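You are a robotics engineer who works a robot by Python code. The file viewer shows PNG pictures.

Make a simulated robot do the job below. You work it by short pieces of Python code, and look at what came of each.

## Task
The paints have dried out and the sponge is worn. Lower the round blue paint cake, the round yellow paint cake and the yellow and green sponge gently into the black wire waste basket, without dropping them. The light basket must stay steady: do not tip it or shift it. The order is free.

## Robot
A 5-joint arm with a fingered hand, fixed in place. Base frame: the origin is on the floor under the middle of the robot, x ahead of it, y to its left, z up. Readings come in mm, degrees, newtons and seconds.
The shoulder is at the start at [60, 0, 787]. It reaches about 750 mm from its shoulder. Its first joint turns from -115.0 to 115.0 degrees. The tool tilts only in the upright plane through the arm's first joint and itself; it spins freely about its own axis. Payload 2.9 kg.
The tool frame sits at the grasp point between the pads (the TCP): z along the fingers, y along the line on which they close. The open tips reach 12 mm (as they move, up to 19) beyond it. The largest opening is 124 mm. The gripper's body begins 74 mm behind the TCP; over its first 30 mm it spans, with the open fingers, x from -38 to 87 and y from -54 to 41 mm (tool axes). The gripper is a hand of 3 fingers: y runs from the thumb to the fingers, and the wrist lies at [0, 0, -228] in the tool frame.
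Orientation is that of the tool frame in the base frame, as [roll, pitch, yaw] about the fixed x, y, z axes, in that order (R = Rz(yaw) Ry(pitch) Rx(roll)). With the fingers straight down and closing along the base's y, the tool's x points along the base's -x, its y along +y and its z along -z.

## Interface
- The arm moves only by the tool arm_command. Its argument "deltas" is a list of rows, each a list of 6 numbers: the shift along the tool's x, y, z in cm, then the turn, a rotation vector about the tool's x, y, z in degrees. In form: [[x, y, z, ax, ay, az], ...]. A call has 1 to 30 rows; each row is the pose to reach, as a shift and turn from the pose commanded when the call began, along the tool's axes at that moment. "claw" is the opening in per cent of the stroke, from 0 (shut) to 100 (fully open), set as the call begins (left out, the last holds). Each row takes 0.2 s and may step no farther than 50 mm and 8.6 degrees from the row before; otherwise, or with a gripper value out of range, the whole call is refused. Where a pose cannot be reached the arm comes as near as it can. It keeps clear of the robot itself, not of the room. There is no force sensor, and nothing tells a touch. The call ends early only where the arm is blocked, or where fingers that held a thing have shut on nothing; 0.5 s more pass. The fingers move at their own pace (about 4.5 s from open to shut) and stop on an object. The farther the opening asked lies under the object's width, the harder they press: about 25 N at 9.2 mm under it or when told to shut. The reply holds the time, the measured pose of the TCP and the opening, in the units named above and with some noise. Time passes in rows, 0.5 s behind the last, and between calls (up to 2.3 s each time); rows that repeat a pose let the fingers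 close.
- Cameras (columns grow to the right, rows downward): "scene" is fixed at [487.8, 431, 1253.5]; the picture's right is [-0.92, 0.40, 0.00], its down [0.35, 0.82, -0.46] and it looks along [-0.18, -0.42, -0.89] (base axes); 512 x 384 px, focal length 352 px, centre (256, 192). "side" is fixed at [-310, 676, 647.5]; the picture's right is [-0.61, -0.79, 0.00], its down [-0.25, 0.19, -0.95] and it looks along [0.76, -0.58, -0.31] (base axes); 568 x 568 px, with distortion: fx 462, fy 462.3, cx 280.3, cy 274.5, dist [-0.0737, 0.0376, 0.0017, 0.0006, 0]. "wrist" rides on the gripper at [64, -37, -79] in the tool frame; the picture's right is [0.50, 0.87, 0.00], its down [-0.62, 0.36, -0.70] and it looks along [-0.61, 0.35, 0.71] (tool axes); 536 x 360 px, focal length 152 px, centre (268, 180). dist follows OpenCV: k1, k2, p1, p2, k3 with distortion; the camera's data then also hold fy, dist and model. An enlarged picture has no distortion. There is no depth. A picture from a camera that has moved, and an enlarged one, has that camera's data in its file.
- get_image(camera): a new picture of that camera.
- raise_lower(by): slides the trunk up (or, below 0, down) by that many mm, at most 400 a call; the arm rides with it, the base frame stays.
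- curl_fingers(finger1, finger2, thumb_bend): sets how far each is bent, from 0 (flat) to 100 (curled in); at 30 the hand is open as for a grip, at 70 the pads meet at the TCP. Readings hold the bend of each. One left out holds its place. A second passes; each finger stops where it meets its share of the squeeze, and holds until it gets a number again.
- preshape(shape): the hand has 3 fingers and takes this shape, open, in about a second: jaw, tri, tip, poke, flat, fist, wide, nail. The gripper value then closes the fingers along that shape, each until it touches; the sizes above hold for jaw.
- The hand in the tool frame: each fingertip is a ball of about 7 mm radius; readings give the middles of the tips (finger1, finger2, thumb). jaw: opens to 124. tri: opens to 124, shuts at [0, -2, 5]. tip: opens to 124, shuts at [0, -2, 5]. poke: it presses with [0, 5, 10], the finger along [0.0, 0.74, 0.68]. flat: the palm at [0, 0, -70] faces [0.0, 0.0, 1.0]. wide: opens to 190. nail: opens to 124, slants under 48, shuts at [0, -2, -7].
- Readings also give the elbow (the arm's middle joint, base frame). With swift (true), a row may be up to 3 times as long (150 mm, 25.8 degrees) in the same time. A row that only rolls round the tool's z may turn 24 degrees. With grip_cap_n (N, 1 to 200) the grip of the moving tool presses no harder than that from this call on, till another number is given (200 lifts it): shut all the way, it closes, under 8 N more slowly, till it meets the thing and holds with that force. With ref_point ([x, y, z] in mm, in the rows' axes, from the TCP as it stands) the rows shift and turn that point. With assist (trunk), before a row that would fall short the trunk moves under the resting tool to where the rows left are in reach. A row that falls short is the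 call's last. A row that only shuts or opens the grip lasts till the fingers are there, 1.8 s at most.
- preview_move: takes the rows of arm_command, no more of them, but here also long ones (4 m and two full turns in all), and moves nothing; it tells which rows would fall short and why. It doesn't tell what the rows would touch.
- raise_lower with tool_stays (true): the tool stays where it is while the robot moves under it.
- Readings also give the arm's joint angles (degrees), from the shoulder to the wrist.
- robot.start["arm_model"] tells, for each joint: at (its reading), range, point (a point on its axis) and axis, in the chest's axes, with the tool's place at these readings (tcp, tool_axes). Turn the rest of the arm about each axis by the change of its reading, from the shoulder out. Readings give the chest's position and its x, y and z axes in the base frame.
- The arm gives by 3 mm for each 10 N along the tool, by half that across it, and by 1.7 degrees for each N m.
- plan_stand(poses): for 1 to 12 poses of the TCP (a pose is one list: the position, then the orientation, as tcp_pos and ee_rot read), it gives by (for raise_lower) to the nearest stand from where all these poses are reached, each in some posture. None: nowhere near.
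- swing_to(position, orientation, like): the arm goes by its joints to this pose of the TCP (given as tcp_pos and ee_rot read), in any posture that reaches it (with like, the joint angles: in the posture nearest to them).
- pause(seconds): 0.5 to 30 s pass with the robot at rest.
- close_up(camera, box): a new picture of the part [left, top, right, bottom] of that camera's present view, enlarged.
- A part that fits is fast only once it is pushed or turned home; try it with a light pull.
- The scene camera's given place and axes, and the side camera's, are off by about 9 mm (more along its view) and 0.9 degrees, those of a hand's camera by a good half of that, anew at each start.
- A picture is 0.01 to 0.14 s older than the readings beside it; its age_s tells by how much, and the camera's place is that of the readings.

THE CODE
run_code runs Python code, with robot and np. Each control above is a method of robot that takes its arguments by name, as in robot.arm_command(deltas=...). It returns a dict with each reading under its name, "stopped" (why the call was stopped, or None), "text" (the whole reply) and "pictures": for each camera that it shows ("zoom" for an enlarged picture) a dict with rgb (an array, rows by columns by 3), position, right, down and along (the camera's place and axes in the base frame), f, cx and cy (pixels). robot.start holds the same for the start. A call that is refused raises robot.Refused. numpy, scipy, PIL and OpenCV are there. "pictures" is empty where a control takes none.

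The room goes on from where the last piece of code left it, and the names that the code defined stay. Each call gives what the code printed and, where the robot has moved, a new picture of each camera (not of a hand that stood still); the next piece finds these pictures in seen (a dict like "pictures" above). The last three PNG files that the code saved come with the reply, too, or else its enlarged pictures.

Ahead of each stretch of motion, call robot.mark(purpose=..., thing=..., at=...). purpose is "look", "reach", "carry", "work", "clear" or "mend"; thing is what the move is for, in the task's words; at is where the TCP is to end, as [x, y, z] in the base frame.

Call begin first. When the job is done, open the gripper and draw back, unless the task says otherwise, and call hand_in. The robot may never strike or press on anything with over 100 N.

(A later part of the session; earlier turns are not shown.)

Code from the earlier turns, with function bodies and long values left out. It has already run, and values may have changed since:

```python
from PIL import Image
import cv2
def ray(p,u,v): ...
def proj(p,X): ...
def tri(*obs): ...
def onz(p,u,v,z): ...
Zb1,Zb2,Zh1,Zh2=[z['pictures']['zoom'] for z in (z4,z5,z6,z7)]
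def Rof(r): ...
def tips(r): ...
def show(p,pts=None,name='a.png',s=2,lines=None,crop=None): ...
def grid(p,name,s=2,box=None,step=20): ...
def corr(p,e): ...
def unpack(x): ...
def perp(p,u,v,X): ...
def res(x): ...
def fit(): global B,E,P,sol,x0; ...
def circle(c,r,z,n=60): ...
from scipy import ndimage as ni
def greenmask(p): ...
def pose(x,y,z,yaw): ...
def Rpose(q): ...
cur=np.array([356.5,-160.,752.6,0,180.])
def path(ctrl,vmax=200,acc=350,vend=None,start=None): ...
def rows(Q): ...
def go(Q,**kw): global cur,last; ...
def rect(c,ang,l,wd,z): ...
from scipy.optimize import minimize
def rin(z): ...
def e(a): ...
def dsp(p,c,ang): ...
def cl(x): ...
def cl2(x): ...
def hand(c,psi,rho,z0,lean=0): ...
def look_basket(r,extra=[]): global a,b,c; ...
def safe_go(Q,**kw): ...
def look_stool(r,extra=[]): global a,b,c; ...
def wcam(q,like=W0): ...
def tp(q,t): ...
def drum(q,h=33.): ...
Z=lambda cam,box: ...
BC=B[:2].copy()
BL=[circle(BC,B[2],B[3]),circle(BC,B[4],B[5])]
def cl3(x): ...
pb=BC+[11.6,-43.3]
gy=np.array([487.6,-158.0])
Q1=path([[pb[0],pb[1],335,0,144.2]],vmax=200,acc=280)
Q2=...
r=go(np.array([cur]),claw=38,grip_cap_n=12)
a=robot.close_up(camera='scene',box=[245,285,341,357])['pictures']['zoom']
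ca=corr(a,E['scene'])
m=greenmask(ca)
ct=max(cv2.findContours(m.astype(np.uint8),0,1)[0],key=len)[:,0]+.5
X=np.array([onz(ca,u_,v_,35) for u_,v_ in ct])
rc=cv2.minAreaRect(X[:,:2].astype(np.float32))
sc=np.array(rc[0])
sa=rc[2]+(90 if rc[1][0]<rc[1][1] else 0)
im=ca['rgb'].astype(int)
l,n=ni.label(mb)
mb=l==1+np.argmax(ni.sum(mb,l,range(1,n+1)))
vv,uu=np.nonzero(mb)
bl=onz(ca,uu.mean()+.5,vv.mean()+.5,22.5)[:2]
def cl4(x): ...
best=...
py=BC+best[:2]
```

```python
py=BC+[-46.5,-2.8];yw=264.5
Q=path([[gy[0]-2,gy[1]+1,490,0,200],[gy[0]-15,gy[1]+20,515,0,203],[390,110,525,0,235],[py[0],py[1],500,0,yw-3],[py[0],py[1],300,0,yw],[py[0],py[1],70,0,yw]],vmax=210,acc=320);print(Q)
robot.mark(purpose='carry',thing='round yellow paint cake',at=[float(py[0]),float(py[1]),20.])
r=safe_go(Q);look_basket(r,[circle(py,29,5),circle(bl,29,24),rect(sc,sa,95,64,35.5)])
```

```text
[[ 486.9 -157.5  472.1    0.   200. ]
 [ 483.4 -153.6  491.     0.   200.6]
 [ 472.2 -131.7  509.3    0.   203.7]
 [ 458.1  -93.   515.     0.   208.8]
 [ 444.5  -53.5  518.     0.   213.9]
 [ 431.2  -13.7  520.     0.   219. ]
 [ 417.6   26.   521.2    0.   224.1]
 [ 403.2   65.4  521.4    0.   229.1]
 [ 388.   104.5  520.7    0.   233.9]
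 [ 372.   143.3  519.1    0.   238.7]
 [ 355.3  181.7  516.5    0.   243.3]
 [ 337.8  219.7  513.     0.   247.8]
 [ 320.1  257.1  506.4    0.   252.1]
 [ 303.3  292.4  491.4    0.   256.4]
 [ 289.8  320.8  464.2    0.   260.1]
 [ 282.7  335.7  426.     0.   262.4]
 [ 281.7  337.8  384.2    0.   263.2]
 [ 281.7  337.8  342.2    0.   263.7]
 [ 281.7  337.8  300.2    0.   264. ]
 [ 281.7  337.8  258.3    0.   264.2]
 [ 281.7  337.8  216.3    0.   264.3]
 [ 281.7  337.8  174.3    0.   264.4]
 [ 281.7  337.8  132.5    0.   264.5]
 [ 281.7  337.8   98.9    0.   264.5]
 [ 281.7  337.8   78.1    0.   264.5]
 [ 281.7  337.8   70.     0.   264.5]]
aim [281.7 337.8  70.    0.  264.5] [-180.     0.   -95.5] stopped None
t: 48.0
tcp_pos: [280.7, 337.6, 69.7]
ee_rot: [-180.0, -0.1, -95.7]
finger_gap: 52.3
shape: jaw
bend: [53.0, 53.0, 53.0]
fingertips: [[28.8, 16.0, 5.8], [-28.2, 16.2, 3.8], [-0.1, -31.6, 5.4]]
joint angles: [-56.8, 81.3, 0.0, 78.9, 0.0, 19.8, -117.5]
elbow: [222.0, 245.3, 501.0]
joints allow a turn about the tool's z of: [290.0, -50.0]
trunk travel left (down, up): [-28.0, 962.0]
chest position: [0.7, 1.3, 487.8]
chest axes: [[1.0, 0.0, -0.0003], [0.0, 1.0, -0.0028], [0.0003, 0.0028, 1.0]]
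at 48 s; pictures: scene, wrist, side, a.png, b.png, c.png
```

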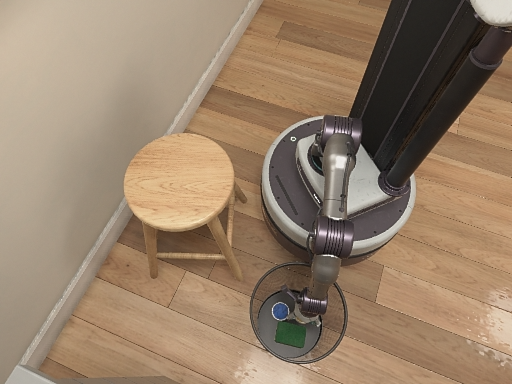

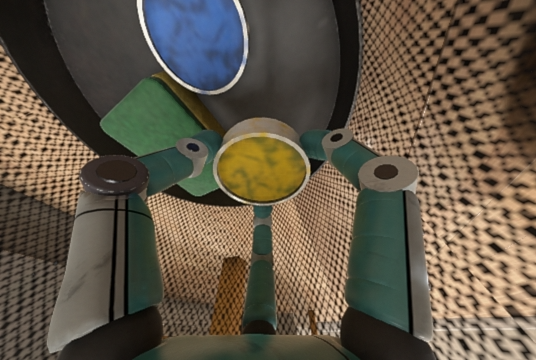

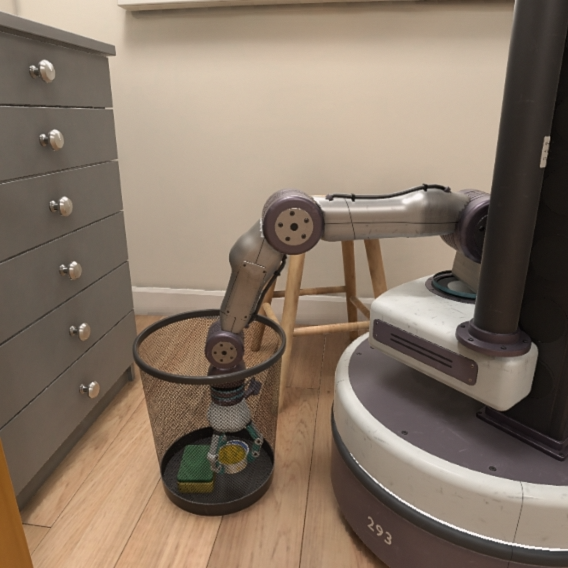

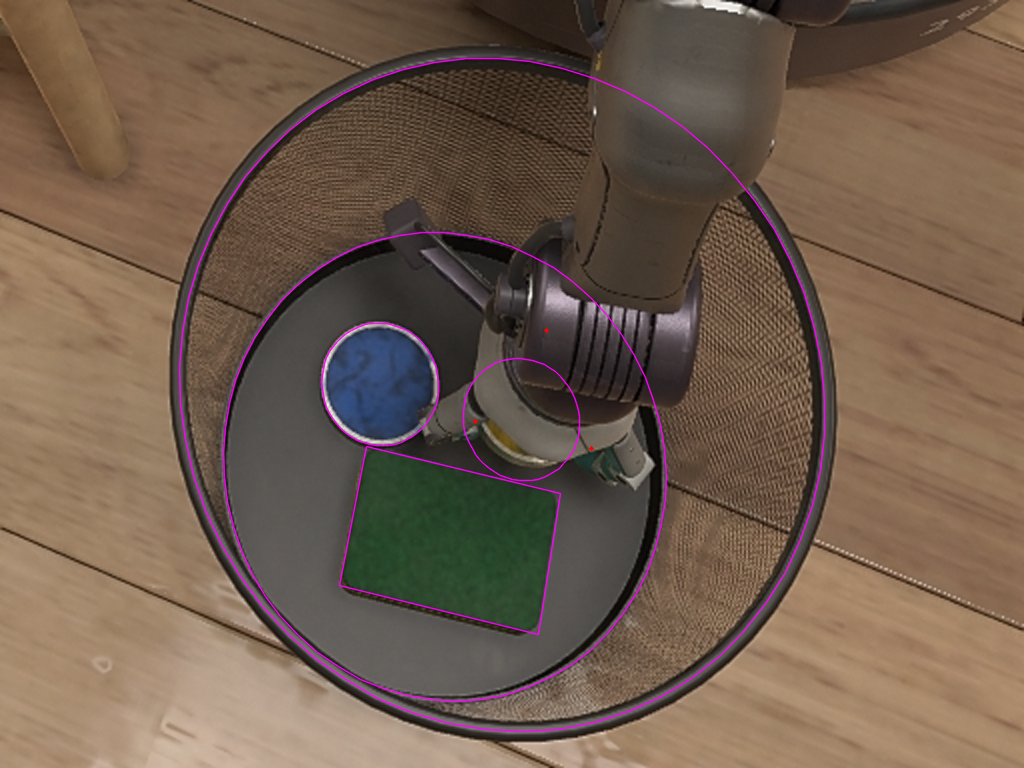

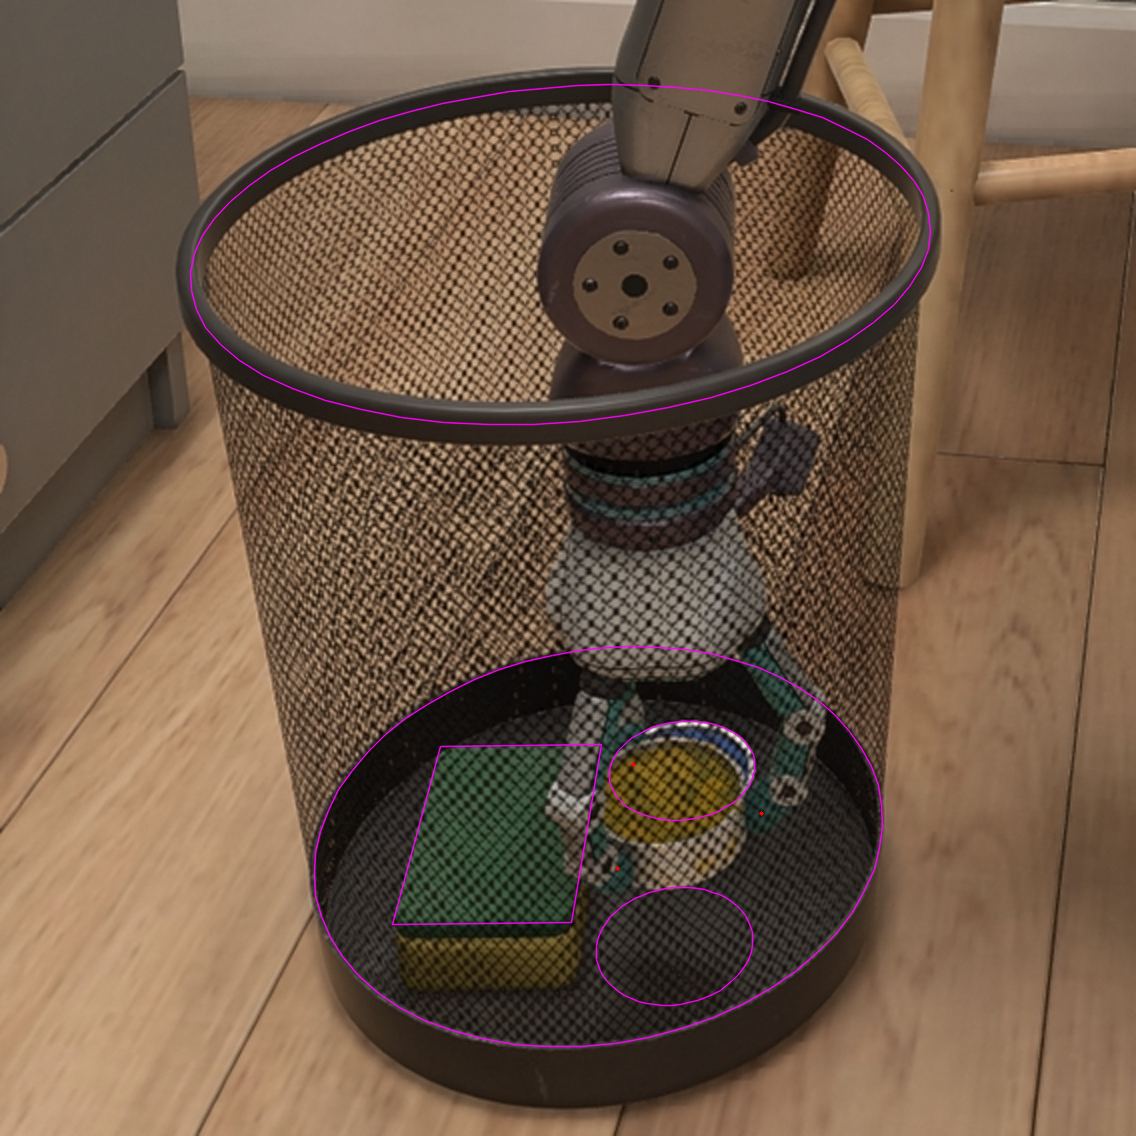

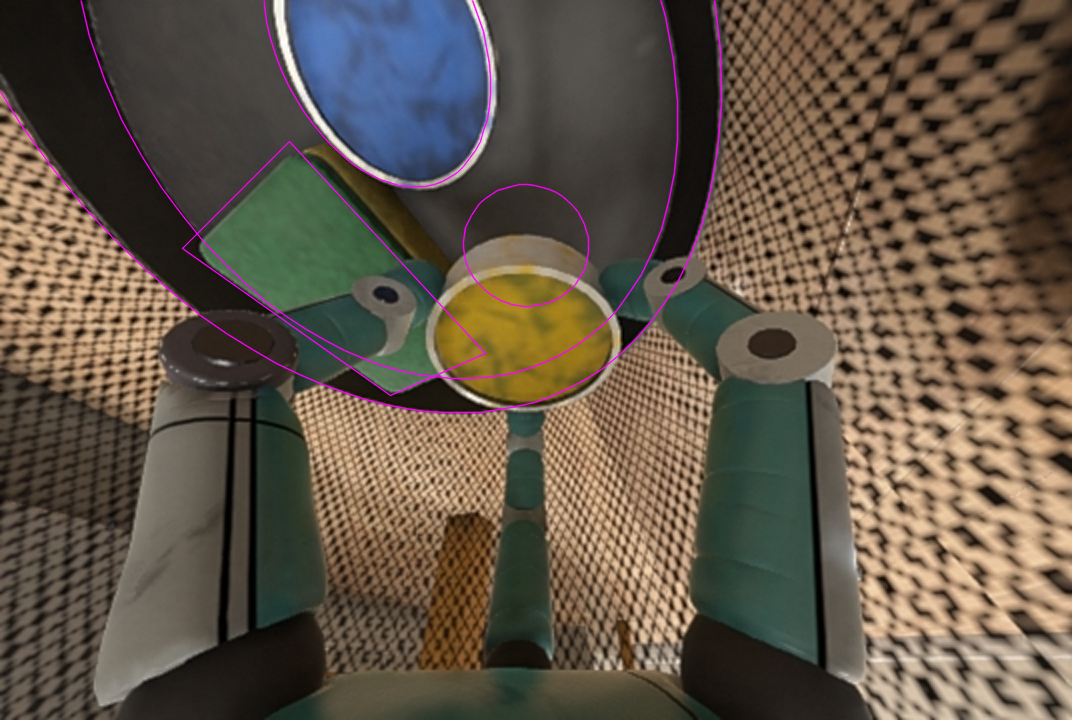

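```python
py=py+[-0.5,-1.1]
r=safe_go(path([[py[0],py[1],20.2,0,yw]],vmax=70,acc=200,vend=(8,20)));look_basket(r)
```

```text
aim [281.2 336.7  20.2   0.  264.5] [-180.     0.   -95.5] stopped None
t: 49.9
tcp_pos: [280.2, 336.9, 19.2]
ee_rot: [-180.0, -0.1, -95.7]
finger_gap: 52.5
shape: jaw
bend: [53.0, 53.0, 53.0]
fingertips: [[28.8, 16.0, 5.8], [-28.2, 16.2, 3.8], [-0.1, -31.6, 5.4]]
joint angles: [-56.8, 91.1, 0.0, 68.7, 0.0, 20.1, -117.5]
elbow: [224.5, 247.4, 449.8]
joints allow a turn about the tool's z of: [290.0, -50.0]
trunk travel left (down, up): [-28.0, 962.0]
chest position: [0.7, 1.3, 487.8]
chest axes: [[1.0, 0.0, -0.0003], [0.0, 1.0, -0.0028], [0.0003, 0.0028, 1.0]]
at 50 s; pictures: scene, wrist, side, a.png, b.png, c.png
```

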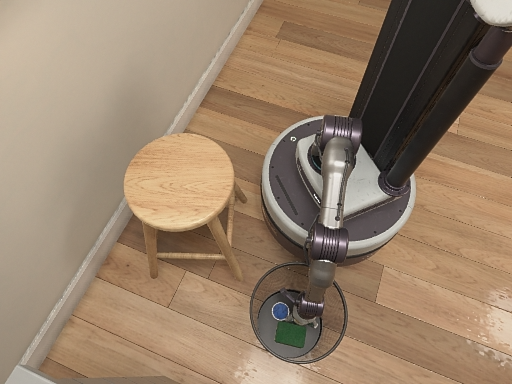

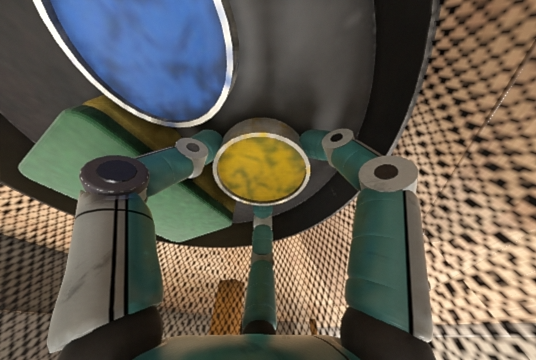

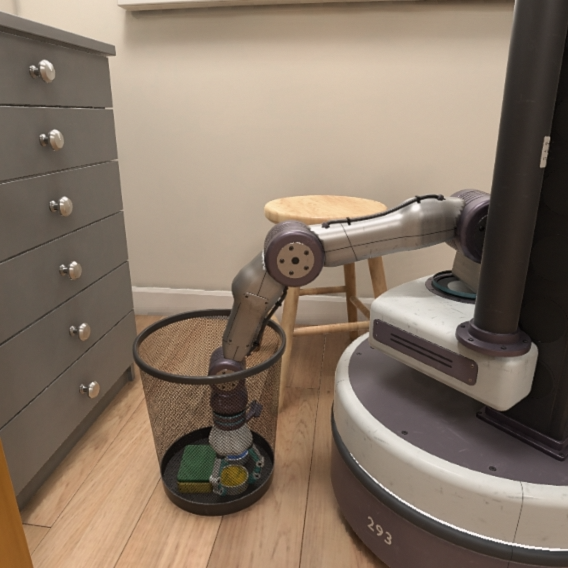

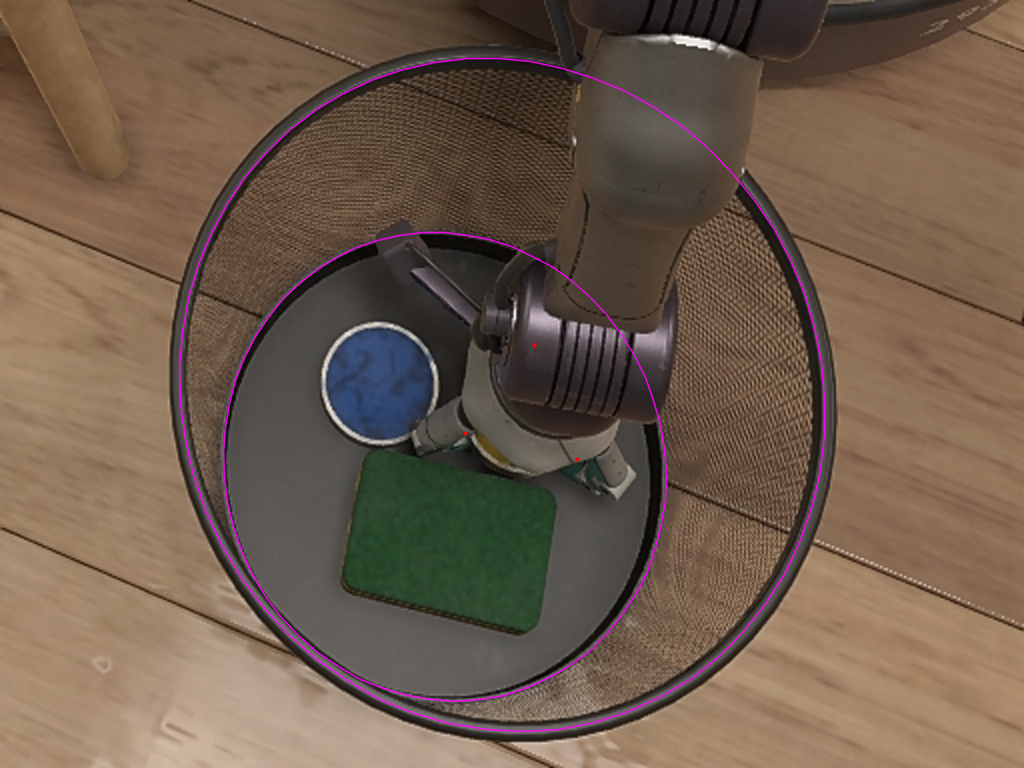

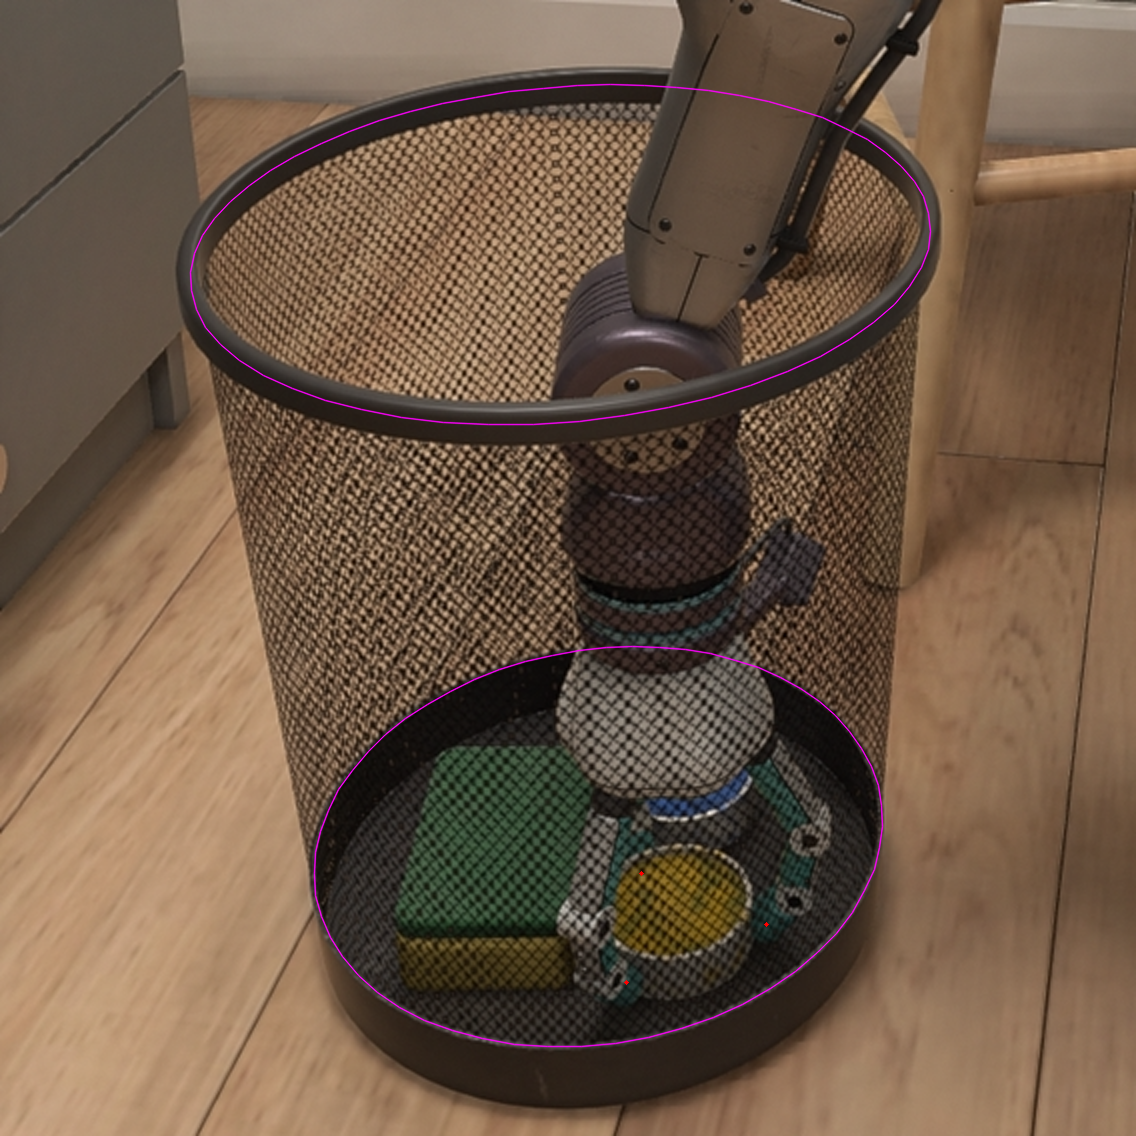

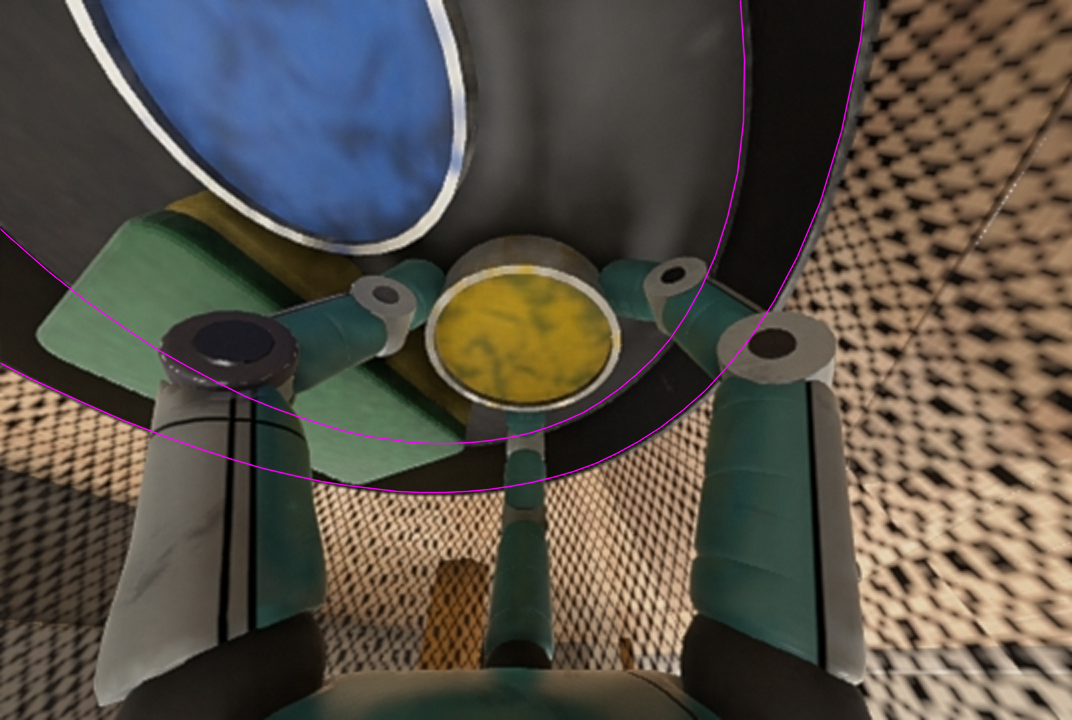

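```python
robot.mark(purpose='clear',thing='round yellow paint cake',at=[float(py[0]),float(py[1]),450.])
r=go(np.array([cur]),claw=52);look_basket(r)
```

```text
aim [281.2 336.7  20.2   0.  264.5] [-180.     0.   -95.5] stopped None
t: 50.8
tcp_pos: [280.2, 337.0, 18.9]
ee_rot: [-180.0, -0.1, -95.7]
finger_gap: 64.6
shape: jaw
bend: [50.0, 49.0, 49.0]
fingertips: [[32.9, 19.1, 5.0], [-34.2, 18.8, 5.3], [-0.3, -38.5, 5.4]]
joint angles: [-56.8, 91.1, 0.0, 68.6, 0.0, 20.2, -117.5]
elbow: [221.7, 245.4, 448.4]
joints allow a turn about the tool's z of: [290.0, -50.0]
trunk travel left (down, up): [-28.0, 962.0]
chest position: [0.7, 1.2, 487.8]
chest axes: [[1.0, 0.0, -0.0002], [0.0, 1.0, -0.0027], [0.0002, 0.0027, 1.0]]
at 51 s; pictures: scene, wrist, side, a.png, b.png, c.png
```

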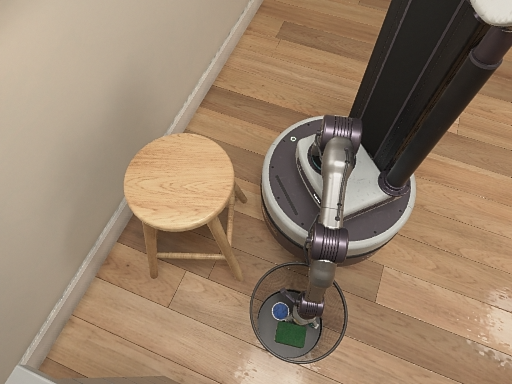

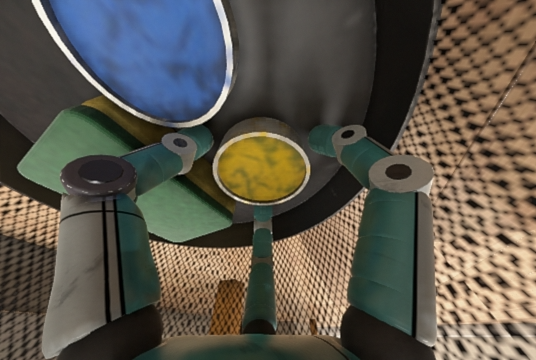

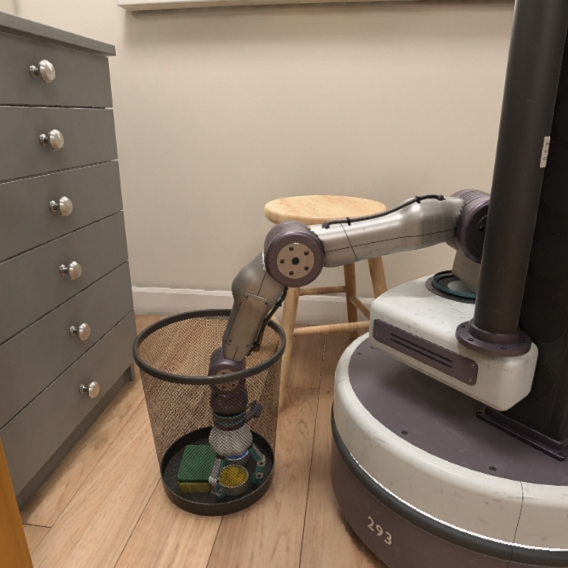

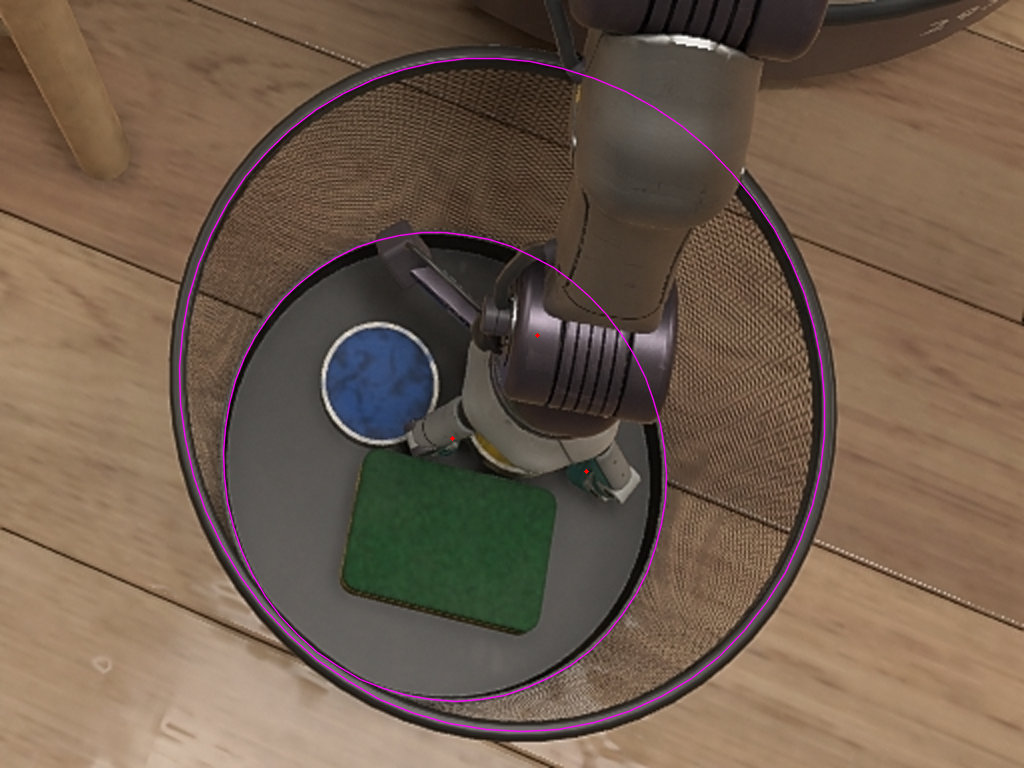

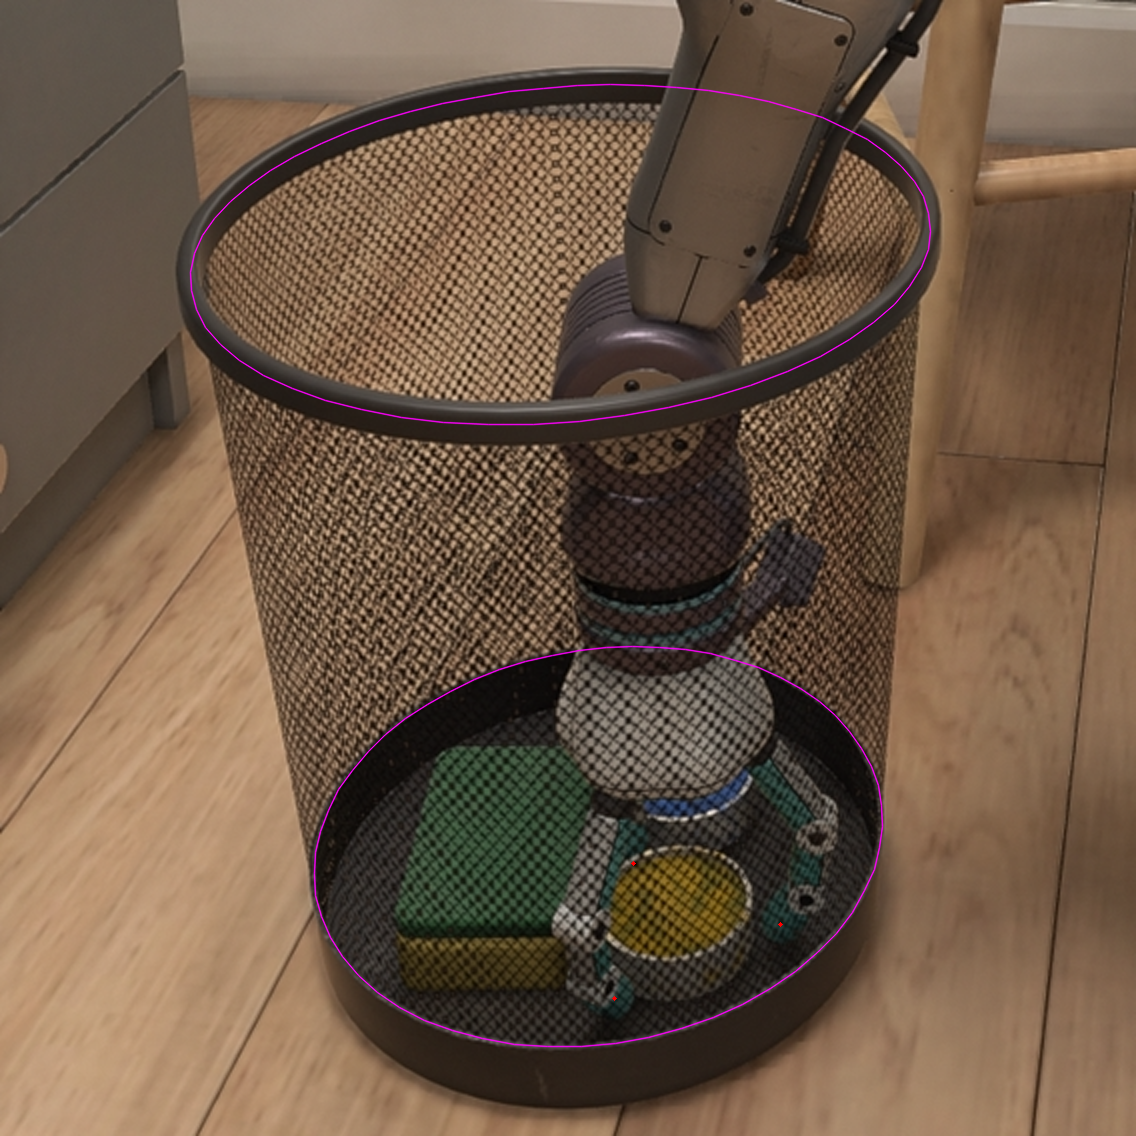

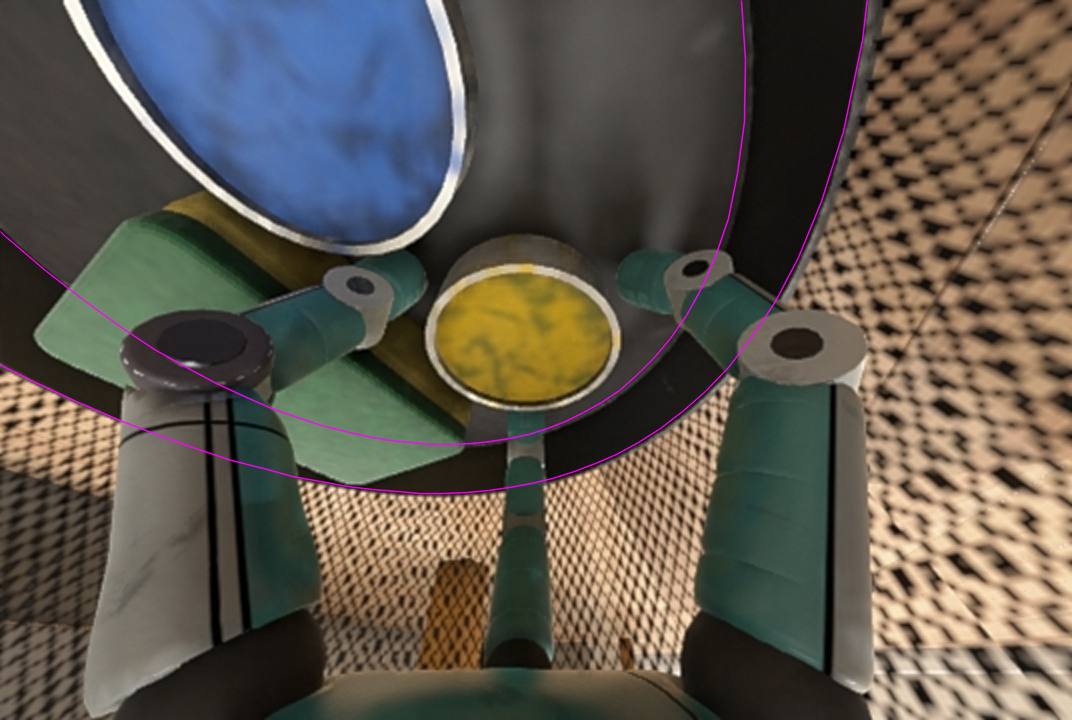

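```python
robot.mark(purpose='clear',thing='round yellow paint cake',at=[262.,300.,460.])
r=safe_go(path([[py[0],py[1],335,0,yw]],vmax=200,acc=280))
r=safe_go(path([[262,300,460,0,yw]],vmax=180,acc=300),claw=100)
a=robot.close_up(camera='scene',box=[225,255,375,368])['pictures']['zoom']
b=robot.close_up(camera='side',box=[100,295,325,520])['pictures']['zoom']
Image.fromarray(np.hstack([Zb1['rgb'],a['rgb']])).save('a.png')
show(corr(b,E['side']),None,'b.png',lines=BL)
for p,q,(l,t,rr,bb) in((Zb2,b,(80,100,480,235)),(Zb2,b,(140,500,450,565)),(Zb1,a,(75,100,130,300))):
    g1=cv2.cvtColor(p['rgb'][t:bb,l:rr],cv2.COLOR_RGB2GRAY).astype(np.float32);g2=cv2.cvtColor(q['rgb'][t:bb,l:rr],cv2.COLOR_RGB2GRAY).astype(np.float32)
    print('basket shift px',cv2.findTransformECC(g1,g2,np.eye(2,3,dtype=np.float32),cv2.MOTION_TRANSLATION)[1][:,2].tolist())
```

```text
aim [281.2 336.7 335.    0.  264.5] [-180.     0.   -95.5] stopped None
t: 53.7
tcp_pos: [280.1, 336.0, 334.8]
ee_rot: [-180.0, -0.1, -95.7]
finger_gap: 65.0
shape: jaw
bend: [49.0, 49.0, 49.0]
fingertips: [[34.5, 19.1, 4.7], [-34.4, 19.8, 4.8], [-0.3, -38.5, 5.4]]
joint angles: [-56.7, 39.6, 0.0, 93.3, 0.0, 47.1, -117.6]
elbow: [177.2, 178.8, 693.5]
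joints allow a turn about the tool's z of: [290.0, -50.0]
trunk travel left (down, up): [-28.0, 962.0]
chest position: [0.6, 1.1, 487.8]
chest axes: [[1.0, 0.0, -0.0001], [0.0, 1.0, -0.0025], [0.0001, 0.0025, 1.0]]
aim [262.  300.  460.    0.  264.5] [-180.     0.   -95.5] stopped None
t: 55.6
tcp_pos: [261.1, 300.2, 460.3]
ee_rot: [-180.0, -0.1, -95.7]
finger_gap: 123.4
shape: jaw
bend: [30.0, 30.0, 30.0]
fingertips: [[59.7, 33.9, 4.6], [-59.2, 33.9, 5.1], [-0.2, -67.4, 5.7]]
joint angles: [-56.1, 21.8, 0.0, 91.8, 0.0, 66.4, -118.2]
elbow: [138.0, 114.7, 747.9]
joints allow a turn about the tool's z of: [290.0, -50.0]
trunk travel left (down, up): [-28.0, 962.0]
chest position: [0.6, 1.0, 487.8]
chest axes: [[1.0, 0.0, 0.0001], [0.0, 1.0, -0.0022], [-0.0001, 0.0022, 1.0]]
basket shift px [-0.008981023915112019, -0.019890019670128822]
basket shift px [0.2168121635913849, -0.030763719230890274]
basket shift px [-0.007933547720313072, -0.026972876861691475]
at 56 s; pictures: scene, wrist, side, a.png, b.png
```

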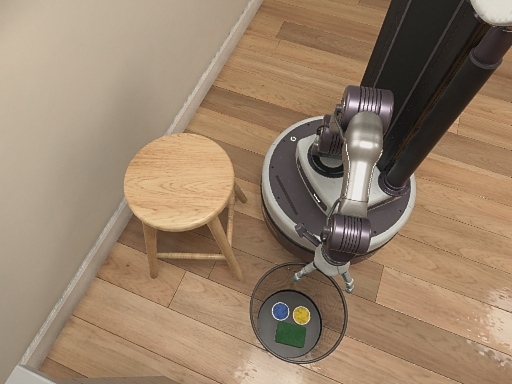

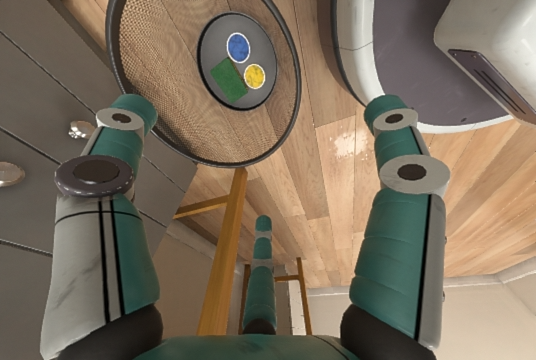

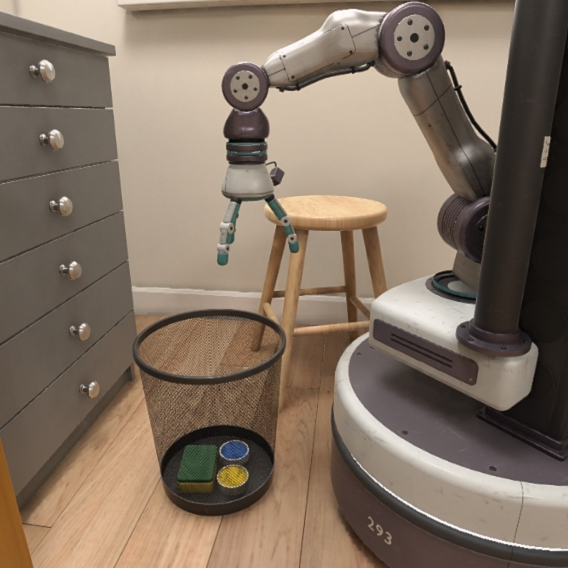

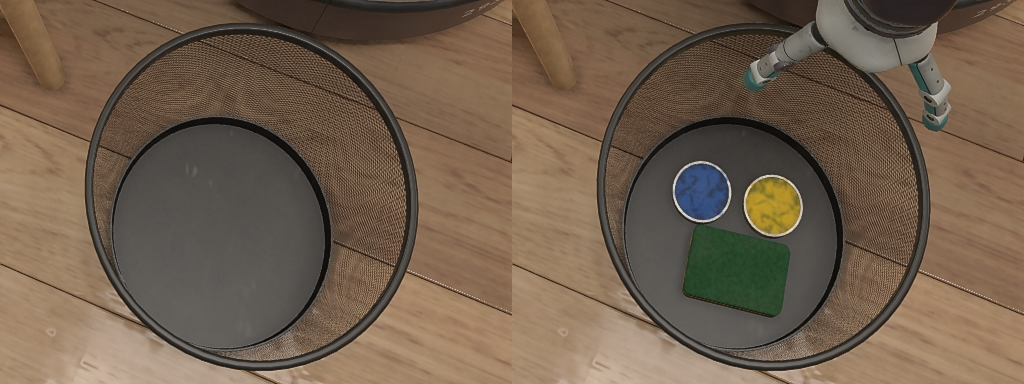

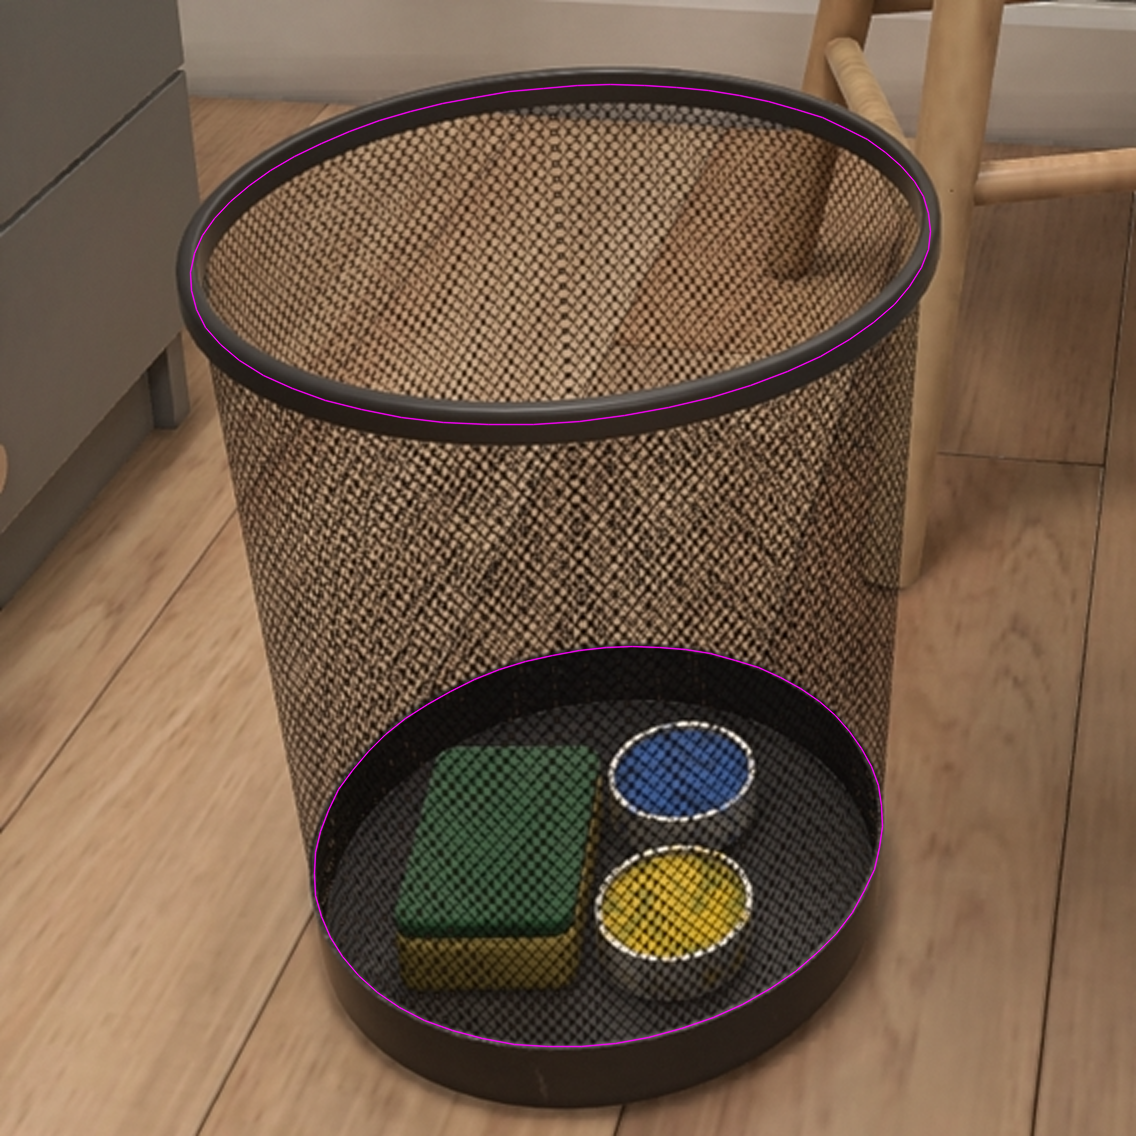

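Request:
hand_in()

```text
Handed in.
```

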